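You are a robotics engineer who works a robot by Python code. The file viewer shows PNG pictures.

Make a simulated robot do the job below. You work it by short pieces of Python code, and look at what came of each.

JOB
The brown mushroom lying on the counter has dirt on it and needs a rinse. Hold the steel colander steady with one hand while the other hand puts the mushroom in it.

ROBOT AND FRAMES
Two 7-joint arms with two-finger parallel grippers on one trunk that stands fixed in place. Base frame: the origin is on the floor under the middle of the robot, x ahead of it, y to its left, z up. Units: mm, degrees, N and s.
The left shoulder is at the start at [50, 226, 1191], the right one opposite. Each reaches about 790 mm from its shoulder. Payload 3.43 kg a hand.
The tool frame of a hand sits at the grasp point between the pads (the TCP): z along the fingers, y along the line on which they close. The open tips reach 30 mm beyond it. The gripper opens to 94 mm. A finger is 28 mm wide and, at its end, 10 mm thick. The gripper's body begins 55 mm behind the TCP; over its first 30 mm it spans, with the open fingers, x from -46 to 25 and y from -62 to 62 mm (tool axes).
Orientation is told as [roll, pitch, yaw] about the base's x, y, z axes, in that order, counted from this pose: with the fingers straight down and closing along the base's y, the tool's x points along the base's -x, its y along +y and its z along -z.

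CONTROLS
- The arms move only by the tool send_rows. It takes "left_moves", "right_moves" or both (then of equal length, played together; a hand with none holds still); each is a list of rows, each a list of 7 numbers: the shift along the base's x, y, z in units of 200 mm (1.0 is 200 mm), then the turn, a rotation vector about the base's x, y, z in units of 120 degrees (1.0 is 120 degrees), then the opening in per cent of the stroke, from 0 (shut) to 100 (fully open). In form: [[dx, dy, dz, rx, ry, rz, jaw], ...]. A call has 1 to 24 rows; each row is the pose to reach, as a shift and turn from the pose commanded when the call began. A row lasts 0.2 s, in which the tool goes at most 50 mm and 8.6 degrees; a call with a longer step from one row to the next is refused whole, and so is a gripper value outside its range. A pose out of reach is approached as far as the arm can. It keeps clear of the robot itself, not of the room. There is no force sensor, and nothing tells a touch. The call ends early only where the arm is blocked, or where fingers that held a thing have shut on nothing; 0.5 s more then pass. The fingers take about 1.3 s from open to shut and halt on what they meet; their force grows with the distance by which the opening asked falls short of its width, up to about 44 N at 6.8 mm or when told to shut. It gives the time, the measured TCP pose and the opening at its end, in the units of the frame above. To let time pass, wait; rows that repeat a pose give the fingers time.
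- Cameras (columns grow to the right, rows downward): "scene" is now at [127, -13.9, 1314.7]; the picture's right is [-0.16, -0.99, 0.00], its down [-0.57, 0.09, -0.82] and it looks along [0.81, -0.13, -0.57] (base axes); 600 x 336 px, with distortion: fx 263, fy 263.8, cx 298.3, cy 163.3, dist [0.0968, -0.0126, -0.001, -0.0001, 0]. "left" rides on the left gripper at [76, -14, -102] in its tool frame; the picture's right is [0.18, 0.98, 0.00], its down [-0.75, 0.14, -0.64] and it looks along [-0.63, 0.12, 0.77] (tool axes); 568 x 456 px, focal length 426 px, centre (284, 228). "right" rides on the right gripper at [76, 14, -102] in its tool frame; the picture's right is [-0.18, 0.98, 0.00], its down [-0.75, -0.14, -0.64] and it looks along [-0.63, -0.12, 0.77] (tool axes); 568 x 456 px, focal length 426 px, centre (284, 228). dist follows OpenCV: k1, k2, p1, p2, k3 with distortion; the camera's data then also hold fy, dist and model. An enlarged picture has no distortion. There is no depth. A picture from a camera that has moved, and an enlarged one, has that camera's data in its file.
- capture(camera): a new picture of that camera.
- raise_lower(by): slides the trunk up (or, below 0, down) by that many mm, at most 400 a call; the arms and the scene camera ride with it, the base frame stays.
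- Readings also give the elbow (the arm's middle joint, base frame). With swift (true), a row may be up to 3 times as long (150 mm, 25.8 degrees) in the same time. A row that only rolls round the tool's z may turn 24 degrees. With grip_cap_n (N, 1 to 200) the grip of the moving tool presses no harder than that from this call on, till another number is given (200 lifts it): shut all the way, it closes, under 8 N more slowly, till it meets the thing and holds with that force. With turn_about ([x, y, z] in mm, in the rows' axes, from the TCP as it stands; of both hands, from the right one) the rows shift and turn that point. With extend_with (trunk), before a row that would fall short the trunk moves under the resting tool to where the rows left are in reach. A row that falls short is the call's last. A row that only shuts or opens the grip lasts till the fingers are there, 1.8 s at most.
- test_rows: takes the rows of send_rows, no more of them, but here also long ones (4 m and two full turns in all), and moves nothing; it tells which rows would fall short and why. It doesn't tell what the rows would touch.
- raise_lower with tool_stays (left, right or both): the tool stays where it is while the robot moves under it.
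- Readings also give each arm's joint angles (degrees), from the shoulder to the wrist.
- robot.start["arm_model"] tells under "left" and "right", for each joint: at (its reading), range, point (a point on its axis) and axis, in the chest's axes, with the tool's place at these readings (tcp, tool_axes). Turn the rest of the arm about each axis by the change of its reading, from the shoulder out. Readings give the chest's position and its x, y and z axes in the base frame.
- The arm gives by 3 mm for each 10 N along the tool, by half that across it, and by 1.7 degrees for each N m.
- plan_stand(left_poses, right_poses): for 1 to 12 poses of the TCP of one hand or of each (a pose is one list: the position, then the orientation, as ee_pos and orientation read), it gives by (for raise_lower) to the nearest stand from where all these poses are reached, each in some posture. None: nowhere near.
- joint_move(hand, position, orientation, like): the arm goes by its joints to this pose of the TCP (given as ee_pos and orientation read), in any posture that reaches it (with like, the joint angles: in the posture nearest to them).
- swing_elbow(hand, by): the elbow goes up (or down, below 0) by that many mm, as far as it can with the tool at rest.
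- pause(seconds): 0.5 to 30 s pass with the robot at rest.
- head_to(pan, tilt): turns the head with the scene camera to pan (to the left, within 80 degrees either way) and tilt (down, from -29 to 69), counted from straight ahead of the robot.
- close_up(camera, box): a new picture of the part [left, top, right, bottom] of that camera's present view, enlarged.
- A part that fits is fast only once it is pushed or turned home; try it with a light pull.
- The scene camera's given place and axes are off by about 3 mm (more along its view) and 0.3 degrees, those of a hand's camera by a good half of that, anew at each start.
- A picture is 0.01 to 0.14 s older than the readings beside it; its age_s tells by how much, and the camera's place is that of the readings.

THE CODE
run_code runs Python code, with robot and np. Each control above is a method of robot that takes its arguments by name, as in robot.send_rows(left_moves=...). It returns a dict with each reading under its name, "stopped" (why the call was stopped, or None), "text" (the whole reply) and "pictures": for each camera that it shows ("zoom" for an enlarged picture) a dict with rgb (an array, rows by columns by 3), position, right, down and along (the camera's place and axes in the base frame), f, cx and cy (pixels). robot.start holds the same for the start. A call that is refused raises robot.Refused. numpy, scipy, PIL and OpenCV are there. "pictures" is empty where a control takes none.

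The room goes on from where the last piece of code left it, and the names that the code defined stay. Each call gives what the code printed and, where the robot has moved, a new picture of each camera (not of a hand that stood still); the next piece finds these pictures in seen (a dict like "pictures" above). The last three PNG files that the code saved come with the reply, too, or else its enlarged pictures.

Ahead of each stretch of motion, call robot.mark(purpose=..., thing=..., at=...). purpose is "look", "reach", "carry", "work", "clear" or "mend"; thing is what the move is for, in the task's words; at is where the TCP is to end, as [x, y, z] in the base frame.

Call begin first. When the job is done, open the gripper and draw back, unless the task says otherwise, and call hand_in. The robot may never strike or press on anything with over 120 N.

Request:
begin()

```text
The code runs in /workdir/runs/start0.
time: 0.0
left_ee_pos: [341.7, 224.9, 1347.3]
left_orientation: [0.0, -0.1, 0.1]
left_opening: 94.2
left_joint angles: [152.8, 42.3, -108.8, 89.4, -43.8, 115.2, -130.0]
left_elbow: [162.8, 416.4, 1398.9]
right_ee_pos: [330.5, -103.1, 1248.0]
right_orientation: [0.0, 0.1, 0.0]
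right_opening: 94.0
right_joint angles: [126.8, 33.3, -84.5, 105.5, -52.3, 104.8, -101.2]
right_elbow: [260.1, -377.8, 1349.7]
trunk travel left (down, up): [-218.0, 48.0]
chest position: [-0.4, -0.8, 1191.0]
chest axes: [[1.0, 0.0, 0.0], [0.0, 1.0, 0.0], [0.0, 0.0, 1.0]]
head pan, tilt: [-9.1, 35.0]
at 0 s; pictures: scene, right, left
```

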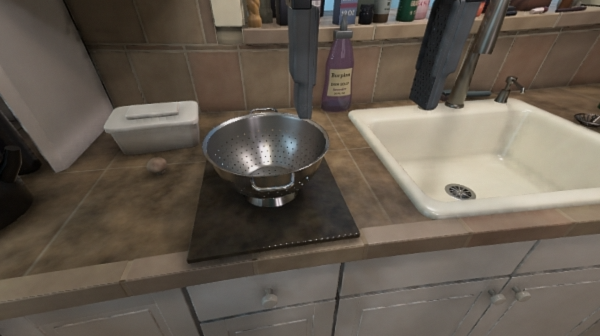

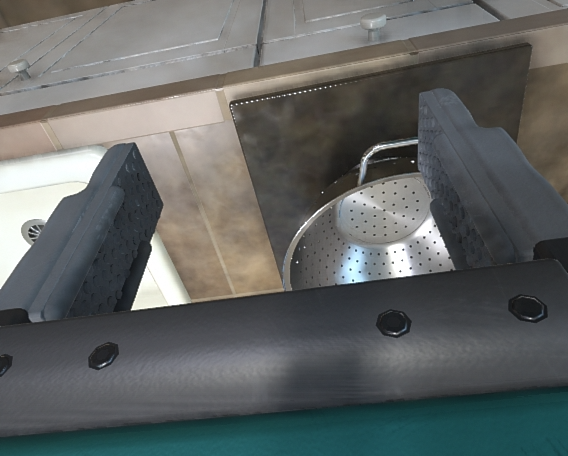

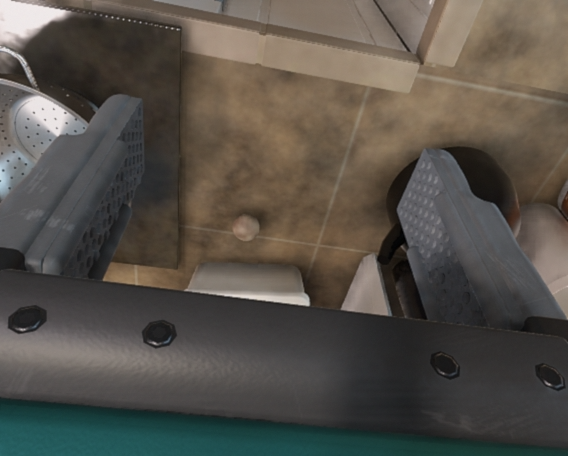

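```python
print(robot.start.keys())
for k,p in robot.start['pictures'].items():
    print(k,{a:b for a,b in p.items() if a!='rgb'})
print(robot.start['arm_model'])
from PIL import Image
import cv2
S0=robot.start['pictures']
z1=robot.close_up(camera='scene',box=[180,90,350,220]); 
z2=robot.close_up(camera='scene',box=[120,135,200,195])
z3=robot.close_up(camera='left',box=[200,190,295,265])
for i,z in enumerate([z1,z2,z3]):
    p=z['pictures']['zoom']; print({a:b for a,b in p.items() if a!='rgb'},p['rgb'].shape)
    Image.fromarray(p['rgb']).save(f'z{i}.png')
```

```text
dict_keys(['stopped', 'text', 'time', 'left_ee_pos', 'left_orientation', 'left_opening', 'left_joint angles', 'left_elbow', 'right_ee_pos', 'right_orientation', 'right_opening', 'right_joint angles', 'right_elbow', 'trunk travel left (down, up)', 'chest position', 'chest axes', 'head pan, tilt', 'pictures', 'arm_model'])
scene {'position': array([ 127. ,  -13.9, 1314.7]), 'right': array([-0.1579, -0.9875,  0.    ]), 'down': array([-0.566 ,  0.0905, -0.8194]), 'along': array([ 0.8092, -0.1294, -0.5732]), 'f': 263.0, 'cx': 298.3, 'cy': 163.3, 'fy': 263.8, 'dist': array([ 0.0968, -0.0126, -0.001 , -0.0001,  0.    ]), 'model': 'radial', 'age_s': 0.016}
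right {'position': array([ 253.1,  -89.1, 1351.6]), 'right': array([0.1851, 0.9828, 0.0022]), 'down': array([ 0.7539, -0.1433,  0.6413]), 'along': array([ 0.6304, -0.117 , -0.7673]), 'f': 425.6, 'cx': 284.0, 'cy': 228.0, 'age_s': 0.045}
left {'position': array([ 265.1,  212.4, 1451.9]), 'right': array([-1.855e-01,  9.826e-01, -7.000e-04]), 'down': array([0.7524, 0.1424, 0.6431]), 'along': array([ 0.6321,  0.1188, -0.7657]), 'f': 425.6, 'cx': 284.0, 'cy': 228.0, 'age_s': 0.025}
{'left': {'at': [152.76, 42.28, -108.8, 89.36, -43.78, 115.16, -129.96], 'range': [[-66.0, 170.0], [-23.0, 147.0], [-147.0, 147.0], [2.0, 144.0], [-164.0, 164.0], [-115.0, 115.0], [-172.0, 172.0]], 'point': [[50.0, 161.2, 0.0], [50.0, 225.6, 0.0], [80.9, 286.9, 60.0], [164.5, 416.0, 208.2], [225.8, 364.4, 261.4], [342.1, 225.9, 346.5], [342.2, 225.9, 291.5]], 'axis': [[0.0, -1.0, 0.0], [-0.8891, 0.0, 0.4578], [-0.3387, -0.6728, -0.6578], [0.7424, 0.2384, -0.6261], [-0.5818, 0.6928, -0.4261], [0.7659, 0.643, -0.0002], [-0.0005, 0.0009, 1.0]], 'slides': [False, False, False, False, False, False, False], 'tcp': [342.2, 225.7, 156.5], 'tool_axes': [[-1.0, -0.0009, -0.0005], [-0.0009, 1.0, -0.0009], [0.0005, -0.0009, -1.0]]}, 'right': {'at': [126.81, 33.35, -84.51, 105.51, -52.35, 104.81, -101.2], 'range': [[-66.0, 170.0], [-23.0, 147.0], [-147.0, 147.0], [2.0, 144.0], [-164.0, 164.0], [-115.0, 115.0], [-172.0, 172.0]], 'point': [[50.0, -161.2, 0.0], [50.0, -225.6, 0.0], [111.0, -275.7, 45.6], [260.8, -376.0, 160.2], [293.4, -292.9, 196.0], [331.0, -103.4, 247.2], [331.0, -103.3, 192.2]], 'axis': [[0.0, -1.0, 0.0], [0.5992, 0.0, -0.8006], [0.6688, -0.5497, 0.5006], [-0.6386, -0.08, 0.7654], [0.188, 0.9482, 0.2559], [-0.9809, 0.1944, 0.0], [0.0, 0.0004, -1.0]], 'slides': [False, False, False, False, False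, False, False], 'tcp': [331.0, -103.3, 57.2], 'tool_axes': [[-1.0, 0.0002, 0.0], [0.0002, 1.0, 0.0004], [0.0, 0.0004, -1.0]]}}
{'position': array([ 127. ,  -13.9, 1314.7]), 'right': array([-0.1579, -0.9875,  0.    ]), 'down': array([-0.566 ,  0.0905, -0.8194]), 'along': array([ 0.8092, -0.1294, -0.5732]), 'f': 678.7, 'cx': 383.3, 'cy': 186.7, 'age_s': 0.016} (332, 600, 3)
{'position': array([ 127. ,  -13.9, 1314.7]), 'right': array([-0.1579, -0.9875,  0.    ]), 'down': array([-0.566 ,  0.0905, -0.8194]), 'along': array([ 0.8092, -0.1294, -0.5732]), 'f': 1479.8, 'cx': 1055.2, 'cy': 156.1, 'age_s': 0.016} (332, 600, 3)
{'position': array([ 265.1,  212.4, 1451.9]), 'right': array([-1.855e-01,  9.826e-01, -7.000e-04]), 'down': array([0.7524, 0.1424, 0.6431]), 'along': array([ 0.6321,  0.1188, -0.7657]), 'f': 2544.8, 'cx': 502.2, 'cy': 231.0, 'age_s': 0.025} (456, 568, 3)
at 0 s; pictures: z0.png, z1.png, z2.png
```

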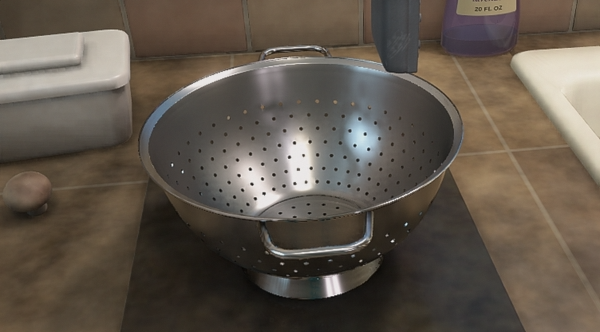

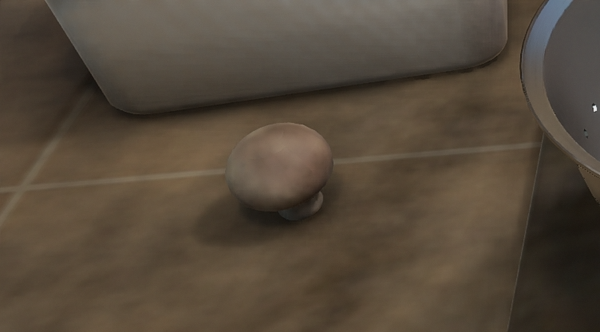

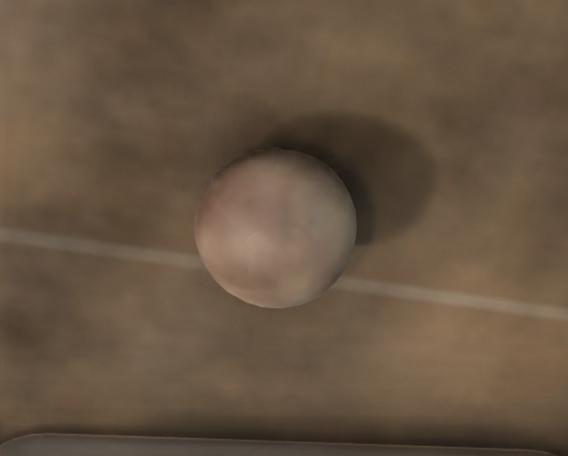

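```python
def ray(p,u,v):
    if 'dist' in p and p.get('dist') is not None:
        K=np.array([[p['f'],0,p['cx']],[0,p['fy'],p['cy']],[0,0,1]])
        x,y=cv2.undistortPoints(np.array([[[u,v]]],float),K,np.array(p['dist'],float))[0,0]
    else:
        x=(u-p['cx'])/p['f']; y=(v-p['cy'])/p.get('fy',p['f'])
    d=np.array(p['along'])+x*np.array(p['right'])+y*np.array(p['down'])
    return np.array(p['position'],float), d/np.linalg.norm(d)
def tri(*rs):
    A=np.zeros((3,3));b=np.zeros(3)
    for o,d in rs:
        M=np.eye(3)-np.outer(d,d);A+=M;b+=M@o
    x=np.linalg.solve(A,b)
    return x,[round(float(np.linalg.norm(np.cross(x-o,d))),1) for o,d in rs]
def onz(p,u,v,z):
    o,d=ray(p,u,v); return o+d*(z-o[2])/d[2]
def proj(p,X):
    X=np.atleast_2d(X)-np.array(p['position'])
    c=np.stack([X@np.array(p['right']),X@np.array(p['down']),X@np.array(p['along'])],1)
    if p.get('dist') is not None:
        K=np.array([[p['f'],0,p['cx']],[0,p['fy'],p['cy']],[0,0,1]])
        return cv2.projectPoints(c,np.zeros(3),np.zeros(3),K,np.array(p['dist'],float))[0][:,0]
    return np.stack([p['cx']+p['f']*c[:,0]/c[:,2],p['cy']+p.get('fy',p['f'])*c[:,1]/c[:,2]],1)
np.set_printoptions(precision=1,suppress=True)
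Z1,Z2,Z3=[z['pictures']['zoom'] for z in (z1,z2,z3)]
m,e=tri(ray(Z2,280,167),ray(Z3,276,228));print(m,e)
print('diam',108/Z2['f']*((m-Z2['position'])@Z2['along']),161/Z3['f']*((m-Z3['position'])@Z3['along']))
# board corners
sc,L,R=S0['scene'],S0['left'],S0['right']
print(tri(ray(sc,188,260),ray(R,531,44),ray(L,181,28)))
print(tri(ray(sc,359,234),ray(R,230,103)))
def zoom(cam,box,name):
    p=robot.close_up(camera=cam,box=box)['pictures']['zoom']; Image.fromarray(p['rgb']).save(name); return p
Z4=zoom('right',[270,120,470,300],'z0.png')
Z5=zoom('left',[0,30,150,220],'z1.png')
Z6=zoom('scene',[235,160,315,215],'z2.png')
```

```text
[692.2 233.2 946.2] [0.3, 0.3]
diam 46.46423920608899 41.73705571725715
(array([422.3, 120.9, 930.4]), [2.2, 3.0, 1.0])
(array([ 419.7, -172.3,  941.7]), [2.7, 2.7])
at 0 s; pictures: z0.png, z1.png, z2.png
```

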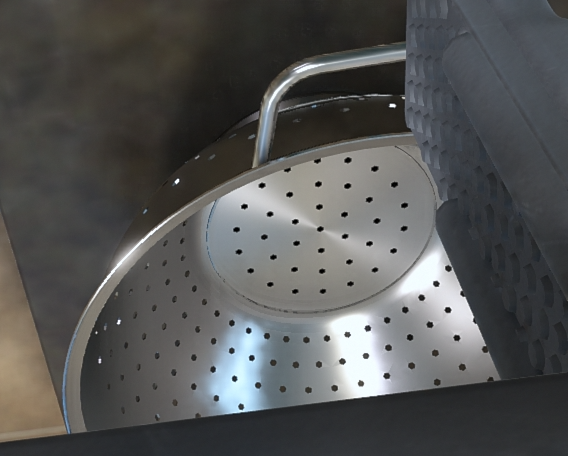

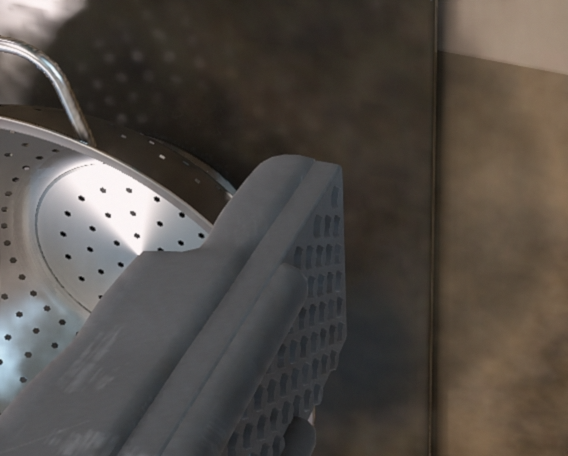

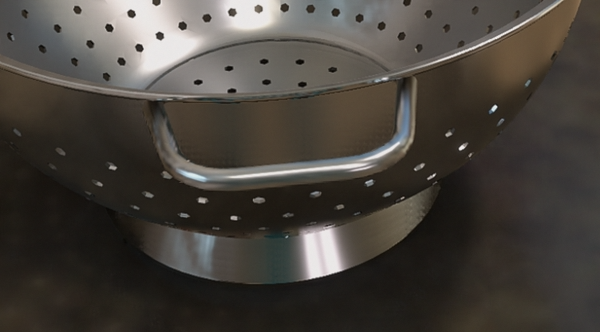

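```python
from scipy.optimize import least_squares
obs=[(Z1,[(139,150),(463,133),(300,57),(300,220),(200,206),(400,199),(180,91),(430,87)]),
     (Z4,[(63,400),(110,273),(200,196),(300,155),(405,133)]),
     (Z5,[(0,117),(100,151),(200,214)])]
def res(q):
    r=[]
    for p,pts in obs:
        for u,v in pts:
            X=onz(p,u,v,q[2]); r.append(np.hypot(X[0]-q[0],X[1]-q[1])-q[3])
    return r
s=least_squares(res,[550,-30,1050,120]);print(s.x,np.round(s.fun,1))
rim=s.x
def circ(c,r,n=90):
    t=np.linspace(0,2*np.pi,n);return np.stack([c[0]+r*np.cos(t),c[1]+r*np.sin(t),np.full(n,c[2])],1)
def overlay(p,ptsl,name,k=2):
    im=cv2.resize(p['rgb'],None,fx=k,fy=k,interpolation=cv2.INTER_CUBIC)
    for i,P in enumerate(ptsl):
        for u,v in proj(p,P): 
            if abs(u)<5000 and abs(v)<5000: cv2.circle(im,(int(round((u+.5)*k-.5)),int(round((v+.5)*k-.5))),2,[(255,0,0),(0,255,0),(0,128,255),(255,255,0)][i%4],-1)
    Image.fromarray(im).save(name)
print('bottom centre',tri(ray(Z4,320,229),ray(Z5,140,250)))
print('handle root R',tri(ray(Z4,261,165),ray(Z6,408,82)))
print('handle corner R',tri(ray(Z4,284,77),ray(Z6,393,158)))
print('handle root L',tri(ray(Z5,86,143),ray(Z6,157,105)))
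print('handle corner L',tri(ray(Z5,42,60),ray(Z6,180,172)))
for p,n in((Z1,'z0.png'),(Z4,'z1.png'),(Z5,'z2.png')): overlay(p,[circ(rim,rim[3])],n)
```

```text
[ 574.6  -26.6 1061.9  119.1] [ 0.9 -1.7  1.8 -1.  -1.2 -0.9  0.8 -5.1  2.4  3.1  3.1  1.5  1.7 -3.
 -1.9 -0.4]
bottom centre (array([578.4, -28. , 949.4]), [0.5, 0.5])
handle root R (array([ 463.2,  -60.7, 1056.1]), [1.9, 1.9])
handle corner R (array([ 429.9,  -51.9, 1058.6]), [1.6, 1.6])
handle root L (array([ 467.7,    7.7, 1054. ]), [0.3, 0.3])
handle corner L (array([ 433.5,    1.4, 1059.8]), [0.7, 0.7])
at 0 s; pictures: z0.png, z1.png, z2.png
```

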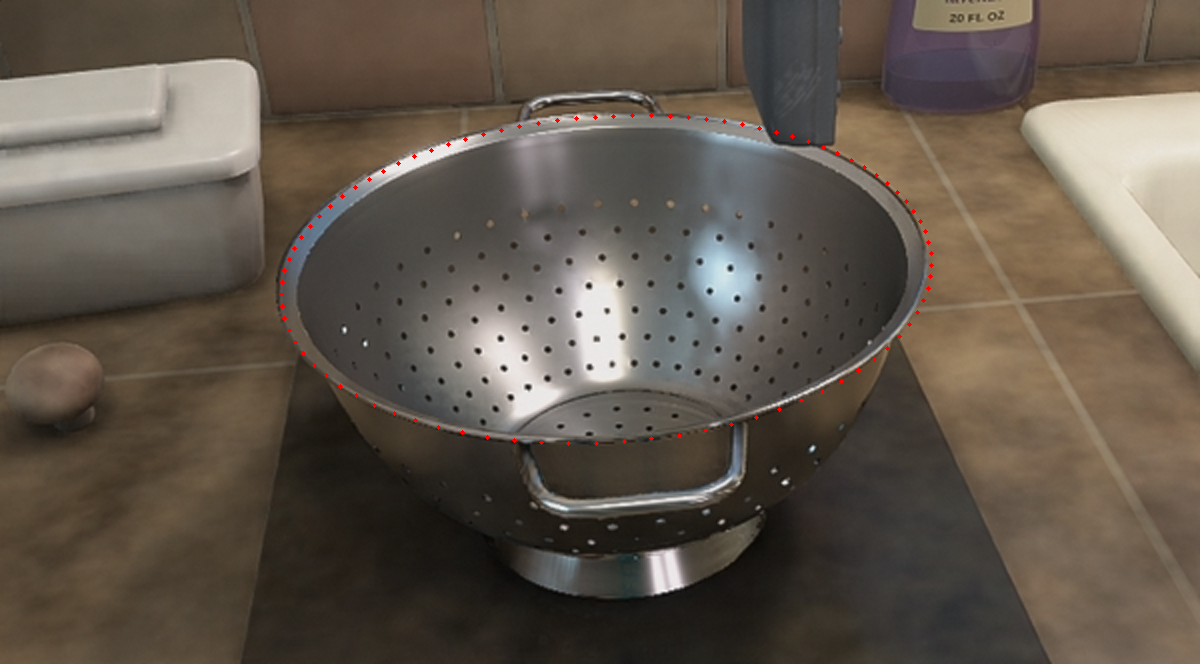

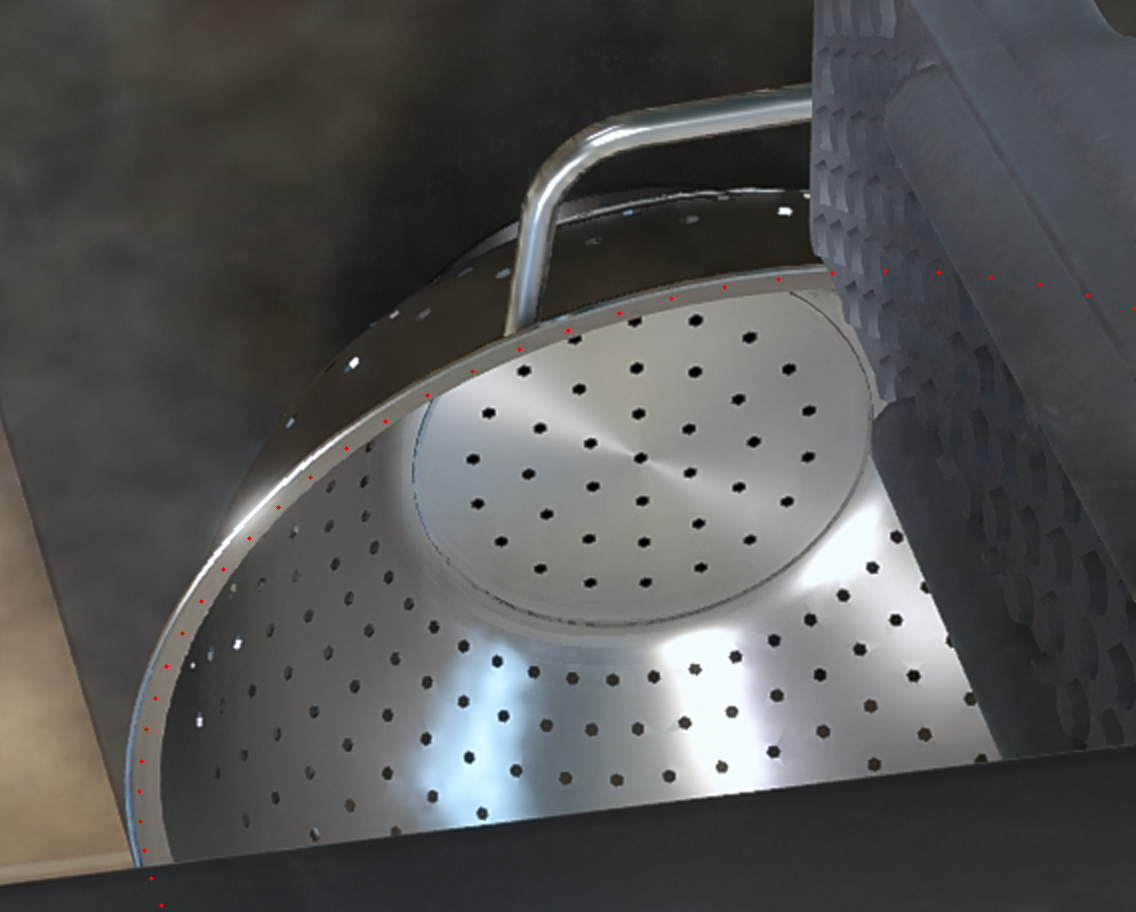

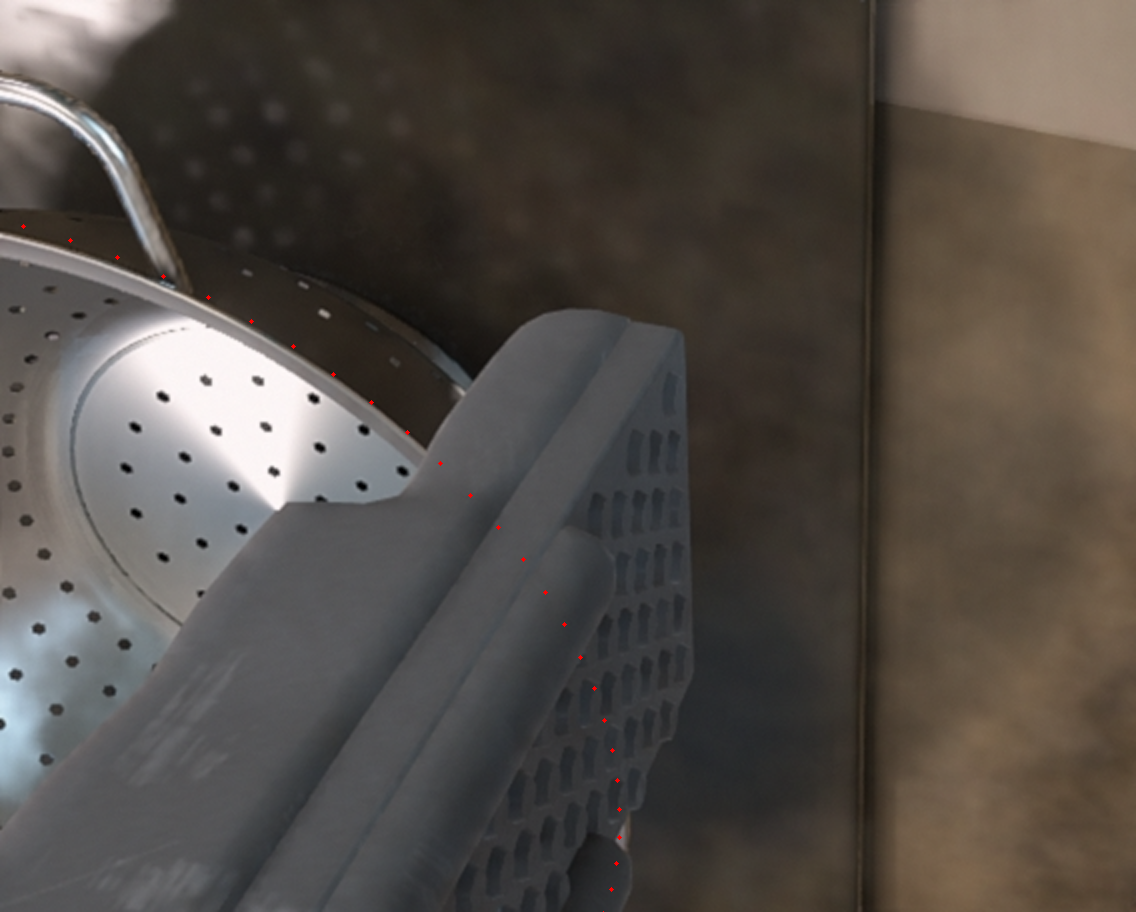

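```python
Z7=zoom('left',[180,200,400,320],'z0.png')
Z8=zoom('scene',[30,90,210,200],'z1.png')
Z9=zoom('right',[345,125,440,200],'z2.png')
for Z in (Z7,Z8,Z9): print(Z['f'],Z['cx'],Z['cy'])
```

```text
1098.9 268.5 145.4
809.1 816.4 220.6
2544.8 -364.7 619.6
at 0 s; pictures: z0.png, z1.png, z2.png
```

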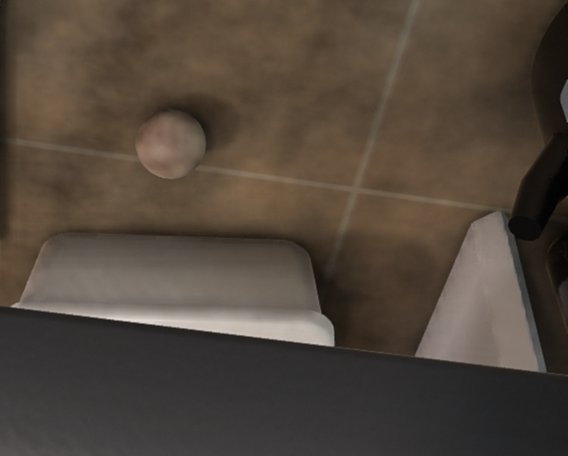

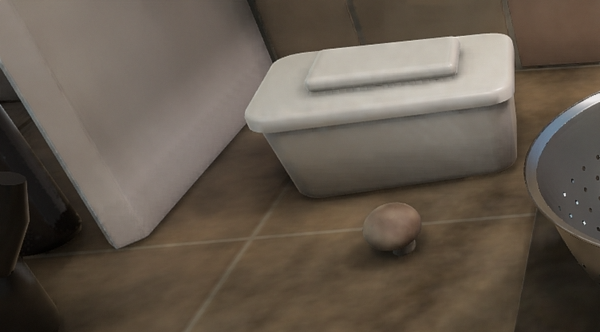

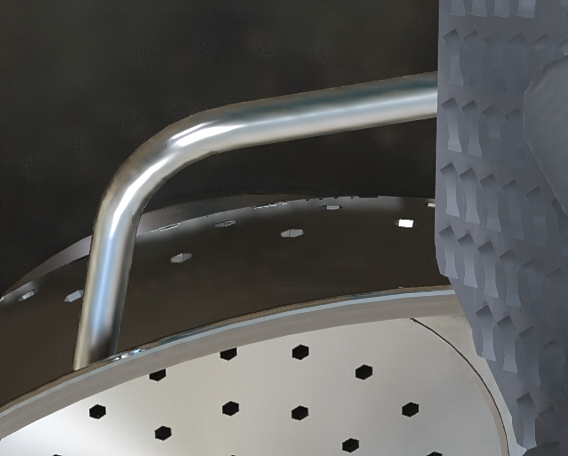

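```python
print('tile',tri(ray(Z7,356,190),ray(Z8,250,238)), tri(ray(Z7,356,190),ray(Z2,21,188)))
print('corner',tri(ray(Z7,502,211),ray(Z8,117,249)))
for uv in [(305,197),(510,170)]: print('box base',onz(Z8,*uv,920))
for uv in [(60,235),(295,241)]: print('box base',onz(Z7,*uv,920))
print('lid corner',tri(ray(Z7,325,315),ray(Z8,255,131)))
print('stem end',onz(Z2,300,219,920), onz(Z2,303,207,928))
for z in (1054,1058,1062):
    print(z,[onz(Z9,*uv,z) for uv in [(230,127),(430,97)]],[onz(Z6,*uv,z) for uv in [(215,179),(360,166)]],onz(Z5,2,45,z))
from scipy.spatial.transform import Rotation as Rot, Slerp
AM=robot.start['arm_model']
def fk(h,q,chest=(-0.4,-0.8,1191)):
    m=AM[h];Rm=np.eye(3);t=np.zeros(3);pts=[]
    for i in range(7):
        p=np.array(m['point'][i]);a=np.array(m['axis'][i]);a=a/np.linalg.norm(a)
        pts.append(Rm@p+t+chest)
        Ri=Rot.from_rotvec(a*np.radians(q[i]-m['at'][i])).as_matrix()
        t=t+Rm@(p-Ri@p);Rm=Rm@Ri
    return Rm@np.array(m['tcp'])+t+chest, Rm@np.array(m['tool_axes']).T, np.array(pts)
R0=np.diag([-1.,1,-1])
def o2R(o): return Rot.from_euler('xyz',o,degrees=True).as_matrix()@R0
def R2o(Rm): return Rot.from_matrix(Rm@R0.T).as_euler('xyz',degrees=True)
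def ik(h,P,Rm,q0,w=0.02):
    lo,hi=np.array(AM[h]['range']).T
    q0=np.clip(q0,lo+.01,hi-.01)
    def f(q):
        p,r,_=fk(h,q)
        return np.r_[p-P,np.degrees(Rot.from_matrix(r@Rm.T).as_rotvec())*3,w*(q-q0)]
    s=least_squares(f,q0,bounds=(lo,hi));return s.x,np.linalg.norm(s.fun[:6])
def Rzy(z,y):
    z=np.array(z,float);z/=np.linalg.norm(z);y=np.array(y,float);y-=z*(y@z);y/=np.linalg.norm(y);return np.stack([np.cross(y,z),y,z],1)
def follow(h,q,P1,R1,n=12):
    P0,Ra,_=fk(h,q);sl=Slerp([0,1],Rot.from_matrix([Ra,R1]));em=0
    for t in np.linspace(0,1,n+1)[1:]:
        q,e=ik(h,P0+(np.array(P1)-P0)*t,sl(t).as_matrix(),q);em=max(em,e)
    return q,round(e,1),round(em,1)
qr=np.array(AM['right']['at']);ql=np.array(AM['left']['at'])
for pit in (10,25,40):
  for yaw in (0,25):
    for sg in (1,-1):
        a,b=np.radians([pit,yaw])
        z=np.cos(b)*np.array([np.cos(a),0,-np.sin(a)])+np.sin(b)*np.array([0,1,0])
        Rm=Rzy(z,sg*np.array([np.sin(a),0,np.cos(a)]))
        q,e,em=follow('right',qr,np.array([428,-26,1058])-14*z,Rm)
        pts=fk('right',q)[2]
        print(pit,yaw,sg,'toolx',Rm[:,0],q,e,em,'elbow',pts[3],'wrist',pts[5])
```

```text
tile (array([725.2, 357. , 925.9]), [0.7, 0.7]) (array([726.2, 357.2, 924.9]), [0.5, 0.5])
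corner (array([725.4, 455.6, 926. ]), [0.6, 0.6])
box base [792.  339.7 920. ]
box base [810.9 166.8 920. ]
box base [808.6 170.6 920. ]
box base [784.5 328.5 920. ]
lid corner (array([ 766.1,  341.8, 1000.3]), [0.4, 0.4])
stem end [689.  231.7 920. ] [686.4 227.7 928. ]
1054 [array([ 429.4,  -42.2, 1054. ]), array([ 429.8,  -16.4, 1054. ])] [array([ 435.6,   -6.3, 1054. ]), array([ 434.8,  -42.6, 1054. ])] [ 433.6  -16.1 1054. ]
1058 [array([ 427. ,  -42.8, 1058. ]), array([ 427.4,  -17.4, 1058. ])] [array([ 430.8,   -6.5, 1058. ]), array([ 430.1,  -42.2, 1058. ])] [ 431.9  -13.8 1058. ]
1062 [array([ 424.6,  -43.5, 1062. ]), array([ 425.1,  -18.4, 1062. ])] [array([ 426.1,   -6.6, 1062. ]), array([ 425.4,  -41.8, 1062. ])] [ 430.2  -11.5 1062. ]
10 0 1 toolx [-0.  1.  0.] [ 101.7    7.5 -121.   130.9 -164.   112.3   38.1] 0.0 0.0 elbow [ 348.8 -249.1 1242.7] wrist [ 227.1  -26.  1093.5]
10 0 -1 toolx [ 0. -1.  0.] [ 121.9   -8.2 -133.8  130.9 -145.6  101.  -117.1] 0.0 0.0 elbow [ 310.4 -169.  1337.2] wrist [ 227.1  -26.  1093.4]
10 25 1 toolx [-0.4  0.9  0.1] [ -13.2  -23.   -16.   138.  -164.    55.  -122.4] 16.1 18.8 elbow [   5.1 -102.6  916.4] wrist [ 251.1 -129.  1076.2]
10 25 -1 toolx [ 0.4 -0.9 -0.1] [ 134.8  -13.  -147.   138.3 -164.    85.7 -100.5] 23.9 23.9 elbow [ 269.8 -147.6 1385.9] wrist [ 233.2  -82.2 1101. ]
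25 0 1 toolx [-0.  1.  0.] [ 100.8   14.8 -108.9  131.4 -150.   103.3   28.6] 0.0 0.0 elbow [ 344.2 -285.6 1240.6] wrist [ 243.2  -26.1 1144.3]
25 0 -1 toolx [ 0. -1.  0.] [ 119.7    5.7 -122.5  131.4 -139.    90.9 -134. ] 0.0 0.0 elbow [ 319.1 -239.9 1332.1] wrist [ 243.1  -26.  1144.2]
25 25 1 toolx [-0.4  0.9  0.2] [  97.8   36.5 -108.5  138.8 -164.    70.9   17.7] 8.7 8.7 elbow [ 303.6 -391.9 1219.6] wrist [ 263.7 -109.1 1147.4]
25 25 -1 toolx [ 0.4 -0.9 -0.2] [  98.8   36.2 -109.4  138.8 -164.    70.8 -161.4] 8.7 8.7 elbow [ 303.9 -390.6 1223.7] wrist [ 263.5 -108.9 1147.3]
40 0 1 toolx [-0.  1.  0.] [ 110.    17.2 -107.1  127.8 -128.3   88.8   25.4] 0.0 0.0 elbow [ 329.6 -297.9 1287. ] wrist [ 271.8  -26.1 1189.2]
40 0 -1 toolx [ 0. -1.  0.] [ 115.5   15.3 -111.6  127.8 -125.9   84.2 -151. ] 0.0 0.0 elbow [ 321.6 -288.7 1312.9] wrist [ 271.7  -26.1 1189.1]
40 25 1 toolx [-0.3  0.9  0.3] [  93.6   39.8  -96.9  135.5 -144.6   66.2    8.3] 0.0 0.0 elbow [ 295.5 -405.5 1203.9] wrist [ 286.4 -112.3 1176.9]
40 25 -1 toolx [ 0.3 -0.9 -0.3] [ 105.3   37.7 -108.5  135.5 -145.    60.7 -162.9] 0.0 0.0 elbow [ 294.4 -397.2 1251.3] wrist [ 286.4 -112.3 1176.8]
at 0 s; pictures: none, as the robot has not moved
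```

```python
cur={h:(np.array(robot.start[h+'_ee_pos'],float),o2R(robot.start[h+'_orientation'])) for h in ('left','right')}
def rows_from(h,poses,jaws):
    P0,Ra=cur[h];out=[]
    for (P,Rm),j in zip(poses,jaws):
        out.append([*map(float,(np.array(P)-P0)/200),*map(float,np.degrees(Rot.from_matrix(Rm@Ra.T).as_rotvec())/120),float(j)])
    return out
def ease(n,k=0.6):
    t=np.linspace(0,1,n+1)[1:];return (1-k)*t+k*(3*t**2-2*t**3)
def bez(cp,t):
    cp=[np.array(c,float) for c in cp]
    while len(cp)>1: cp=[a+(b-a)*t for a,b in zip(cp,cp[1:])]
    return cp[0]
def path(h,cps,R1,n,k=0.6):
    P0,Ra=cur[h];sl=Slerp([0,1],Rot.from_matrix([Ra,R1]))
    return [(bez([P0]+list(cps),t),sl(min(t,1)).as_matrix()) for t in ease(n,k)]
def steps(h,poses):
    ps=[cur[h]]+poses
    return max(np.linalg.norm(a[0]-b[0]) for a,b in zip(ps,ps[1:])),max(np.degrees(Rot.from_matrix(a[1]@b[1].T).magnitude()) for a,b in zip(ps,ps[1:]))
bar=np.array([428,-25,1060.])
def Rh(pit,yaw,sg):
    a,b=np.radians([pit,yaw])
    z=np.cos(b)*np.array([np.cos(a),0,-np.sin(a)])+np.sin(b)*np.array([0,1,0])
    return Rzy(z,sg*np.array([np.sin(a),0,np.cos(a)]))
for pit,yaw,sg in [(20,25,-1),(30,20,-1),(30,10,-1),(40,20,-1),(30,20,1)]:
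    Rm=Rh(pit,yaw,sg);z=Rm[:,2]
    ps=path('right',[bar-110*z+[0,0,20],bar-60*z],Rm,19)+[(bar-35*z,Rm),(bar-14*z,Rm)]
    r=robot.test_rows(right_moves=rows_from('right',ps,[45]*len(ps)))
    print(pit,yaw,sg,steps('right',ps),r['text'])
```

```text
20 25 -1 (np.float64(25.000000000000036), np.float64(8.409513376123586)) right hand would fall short: row 12, 13, 14, 15, 16, 17, 18, 19, 20, 21 (row 12: joint 4 at its end (1 is at the shoulder); short by 5.0 mm and 5.0 degrees; another posture of the arm reaches the last pose; with extend_with the robot looks for a place from which the rows are in reach)
30 20 -1 (np.float64(24.999999999999957), np.float64(7.826370924004006)) right hand would fall short: row 15, 16, 17, 18, 19 (row 15: joint 4 at its end (1 is at the shoulder); short by 5.0 mm and 5.0 degrees; another posture of the arm reaches the last pose; with extend_with the robot looks for a place from which the rows are in reach)
30 10 -1 (np.float64(24.999999999999996), np.float64(7.470717842959069)) every row is in reach
40 20 -1 (np.float64(24.99999999999999), np.float64(7.470717842959073)) every row is in reach
30 20 1 (np.float64(24.999999999999957), np.float64(6.615512679546118)) right hand would fall short: row 14, 15, 16, 17, 18, 19 (row 14: joint 4 at its end (1 is at the shoulder); short by 7.0 mm and 6.0 degrees; another posture of the arm reaches the last pose; with extend_with the robot looks for a place from which the rows are in reach)
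at 0 s; pictures: scene
```

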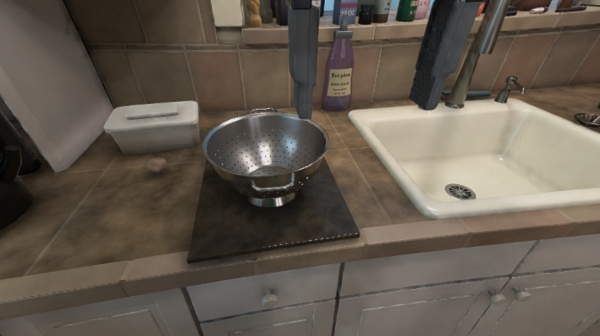

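```python
def show(r):
    print(r['stopped'],{k:v for k,v in r.items() if k not in('text','pictures','stopped','chest axes')})
def go(h,poses,jaws,**kw):
    if np.isscalar(jaws): jaws=[jaws]*len(poses)
    r=robot.send_rows(**{h+'_moves':rows_from(h,poses,jaws)},**kw)
    if r['stopped'] is None: cur[h]=(np.array(poses[-1][0],float),poses[-1][1])
    else: cur[h]=(np.array(r[h+'_ee_pos'],float),o2R(r[h+'_orientation']))
    print(r['text']);return r
RR=Rh(30,12,-1);zr=RR[:,2]
ps=path('right',[bar-85*zr+[0,0,25],bar-55*zr],RR,18)
t=robot.test_rows(right_moves=rows_from('right',ps,[45]*len(ps)))['text'];print(steps('right',ps),t,R2o(RR),ps[-1][0])
if 'every row' in t:
    robot.mark(purpose='reach',thing='steel colander',at=[float(v) for v in bar-14*zr])
    r=go('right',ps,np.linspace(100,45,len(ps)))
```

```text
(np.float64(14.678541350375275), np.float64(7.940714847556685)) every row is in reach [-60.5  -6.  100.4] [ 381.4  -36.4 1086.9]
time: 4.0
left_ee_pos: [341.7, 224.9, 1347.3]
left_orientation: [0.0, -0.1, 0.1]
left_opening: 94.2
left_joint angles: [152.7, 42.3, -108.8, 89.3, -43.8, 115.2, -130.0]
left_elbow: [162.8, 416.4, 1398.9]
right_ee_pos: [381.8, -37.0, 1087.2]
right_orientation: [-60.3, -6.1, 100.4]
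right_opening: 42.2
right_joint angles: [119.6, 21.2, -116.1, 143.3, -143.3, 83.2, -142.0]
right_elbow: [304.8, -319.4, 1326.2]
right joints allow a turn about the tool's z of: [360.0, -80.0]
trunk travel left (down, up): [-218.0, 48.0]
chest position: [-0.4, -0.9, 1190.9]
chest axes: [[1.0, 0.0, 0.0], [0.0, 1.0, 0.0001], [0.0, -0.0001, 1.0]]
head pan, tilt: [-9.1, 35.0]
at 4 s; pictures: scene, right
```

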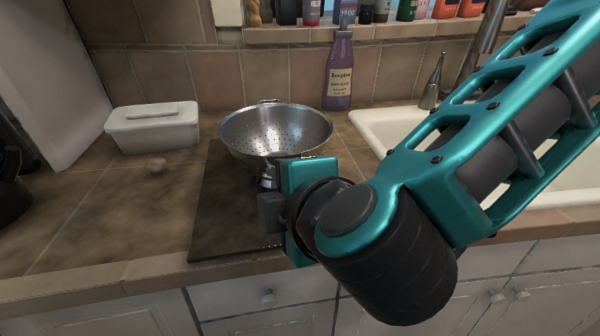

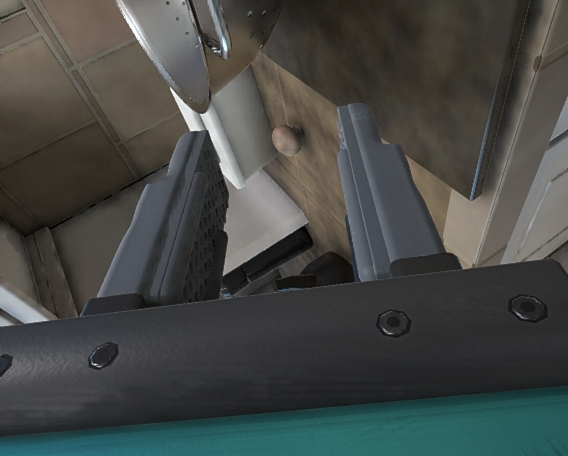

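```python
S1=dict(seen)
A1=zoom('scene',[195,85,355,195],'z0.png')
A2=zoom('right',[100,0,320,170],'z1.png')
A3=zoom('left',[0,60,280,290],'z2.png')
for Z in (A1,A2,A3): print({a:b for a,b in Z.items() if a!='rgb'})
# planned clearance of finger tips to the old handle
for (P,Rm),j in list(zip(ps,np.linspace(100,45,len(ps))))[10:]:
    c=[P+Rm@np.array([sx*14,sy*(j*.47+t_),30]) for sx in(-1,1) for sy in(-1,1) for t_ in (0,10)]
    print(P,round(min(np.hypot(k[0]-428,k[2]-1060) for k in c),1))
```

```text
{'position': array([ 126.9,  -14. , 1314.6]), 'right': array([-0.2, -1. , -0. ]), 'down': array([-0.6,  0.1, -0.8]), 'along': array([ 0.8, -0.1, -0.6]), 'f': 801.9, 'cx': 369.1, 'cy': 235.6, 'age_s': 0.018}
{'position': array([ 300. , -134.2, 1117. ]), 'right': array([-0.5,  0.2, -0.8]), 'down': array([-0.6,  0.6,  0.5]), 'along': array([ 0.6,  0.8, -0.2]), 'f': 1098.9, 'cx': 475.1, 'cy': 588.7, 'age_s': 0.014}
{'position': array([ 265.1,  212.3, 1451.9]), 'right': array([-0.2,  1. , -0. ]), 'down': array([0.8, 0.1, 0.6]), 'along': array([ 0.6,  0.1, -0.8]), 'f': 843.8, 'cx': 563.1, 'cy': 333.1, 'age_s': 0.027}
[ 363.2  -47.8 1125.7] 65.4
[ 366.7  -44.6 1116.6] 57.6
[ 370.   -42.  1108.8] 50.5
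[ 373.   -40.  1102.2] 44.7
[ 375.8  -38.5 1096.7] 39.8
[ 378.1  -37.5 1092.4] 35.9
[ 380.   -36.8 1089.1] 32.7
[ 381.4  -36.4 1086.9] 30.2
at 4 s; pictures: z0.png, z1.png, z2.png
```

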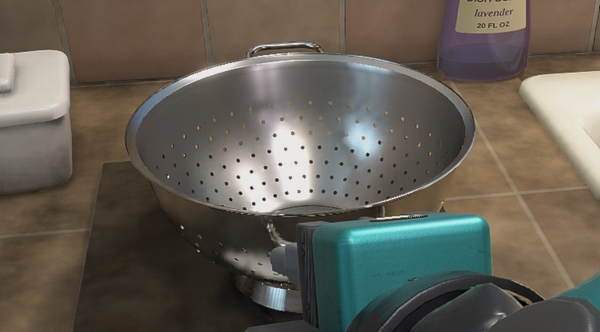

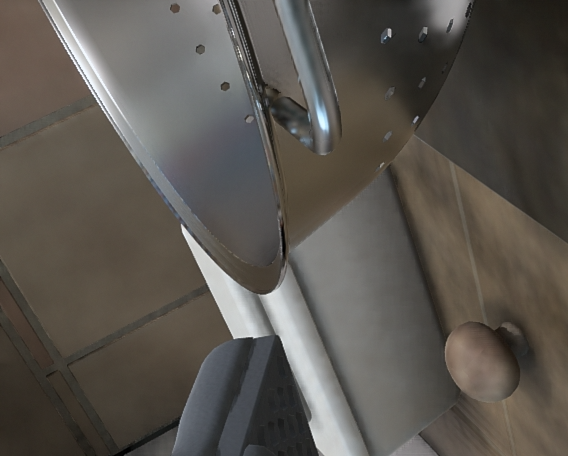

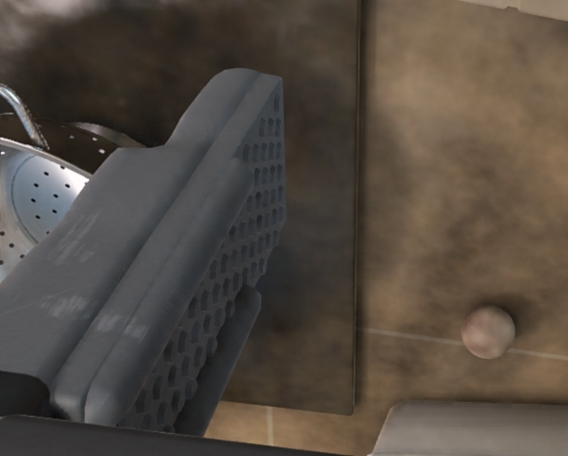

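```python
obs=[(A1,[(125,138),(475,125),(300,53),(300,216),(200,203),(400,197),(170,81),(430,74)]),
     (A2,[(40,0),(100,108),(180,225),(262,294),(287,250),(266,110),(233,0)]),
     (A3,[(0,138),(50,153),(90,174)])]
s=least_squares(res,[630,-50,1060,120]);print(s.x,np.round(s.fun,1));rim2=s.x
print('root L',tri(ray(A2,268,100),ray(A3,43,147),ray(A1,271,222)))
print('corner L',tri(ray(A2,322,142),ray(A3,8,93)))
print('mush',tri(ray(A2,482,362),ray(A3,488,332),ray(Z2,280,167)))
print('stem end',tri(ray(A2,516,337),ray(Z2,303,205)))
Lf=robot.capture(camera='left')['pictures']['left']
for p,n in ((A1,'z0.png'),(A2,'z1.png'),(Lf,'z2.png')): overlay(p,[circ(rim2,rim2[3])],n)
```

```text
[ 642.6  -47.8 1055.1  124.8] [-2.9 -2.  -1.1 -1.  -3.1 -2.3  1.5  0.6 -2.9  5.1  2.4 -3.7 -1.8  3.9
  5.8  0.7  1.2 -0.5]
root L (array([ 525.5,  -20. , 1048.9]), [3.3, 2.4, 1.2])
corner L (array([ 492.6,  -27.1, 1053. ]), [0.4, 0.4])
mush (array([700.3, 234.2, 939. ]), [2.1, 1.8, 3.2])
stem end (array([711.2, 238.1, 911.8]), [0.1, 0.1])
at 4 s; pictures: z0.png, z1.png, z2.png
```

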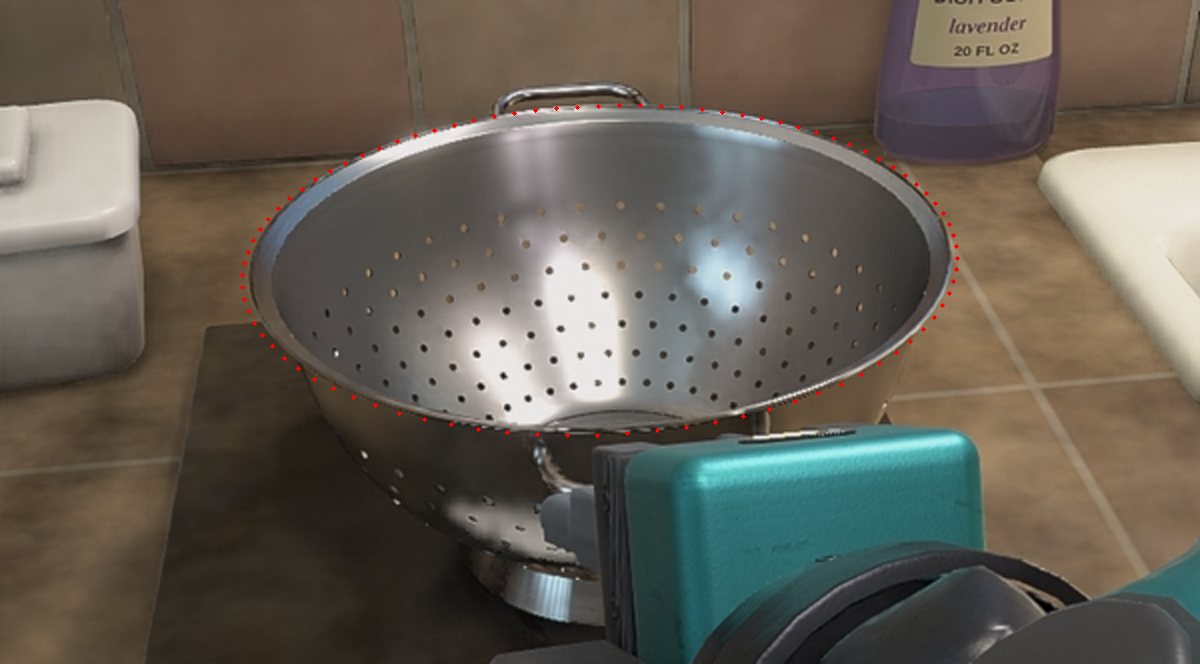

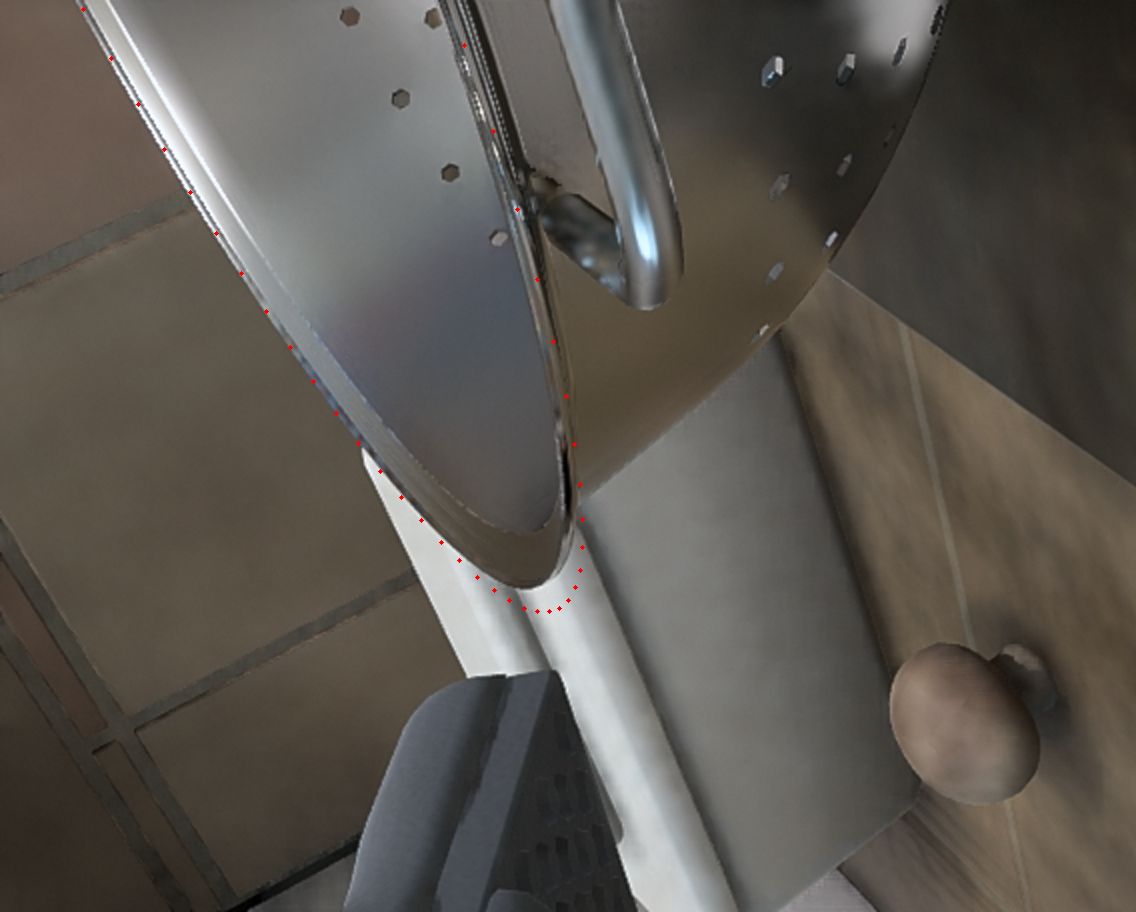

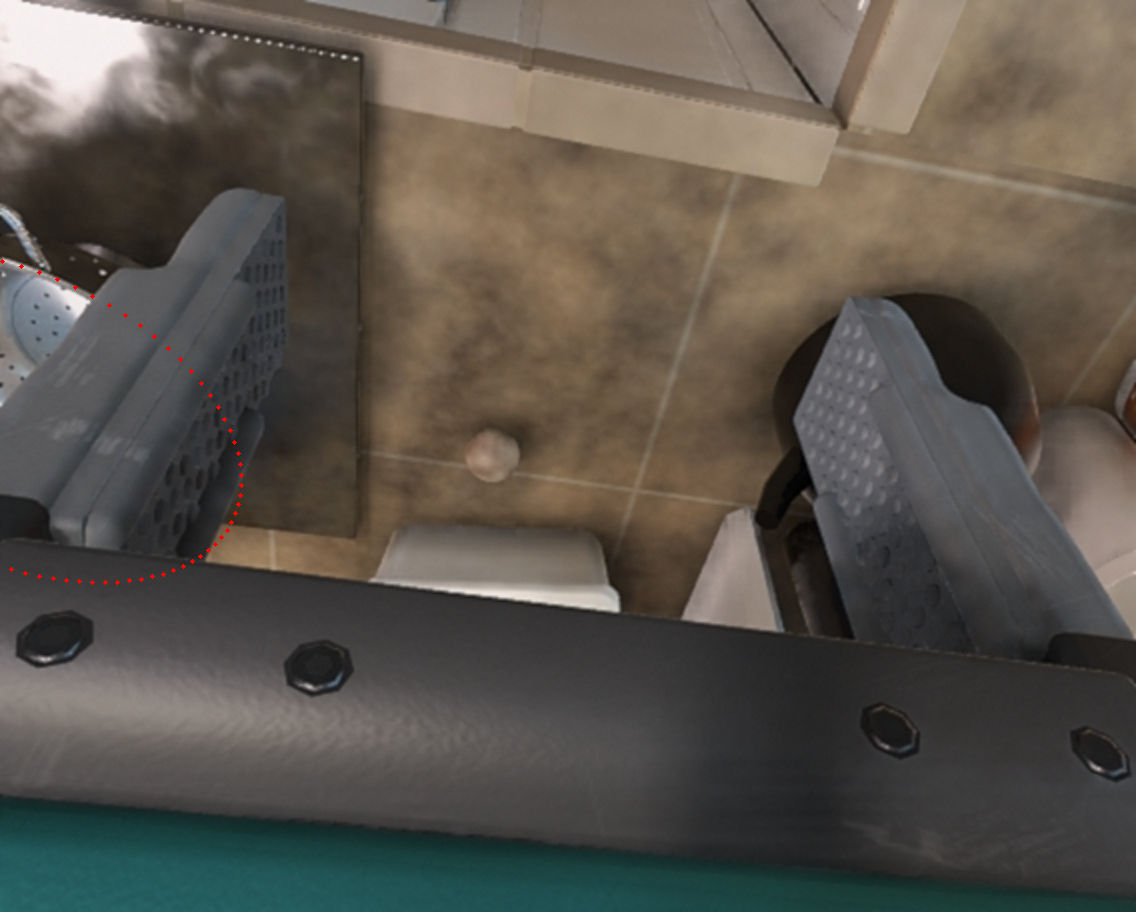

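```python
B1=zoom('right',[240,100,500,260],'z0.png')
B2=zoom('scene',[110,225,270,305],'z1.png')
im=np.hstack([cv2.resize(R['rgb'][14:94,480:560],None,fx=6,fy=6,interpolation=cv2.INTER_CUBIC),cv2.resize(R['rgb'][70:150,190:270],None,fx=6,fy=6,interpolation=cv2.INTER_CUBIC),cv2.resize(sc['rgb'][215:255,335:375],None,fx=12,fy=12,interpolation=cv2.INTER_CUBIC)])
Image.fromarray(im).save('z2.png')
```

```text
at 4 s; pictures: z0.png, z1.png, z2.png
```

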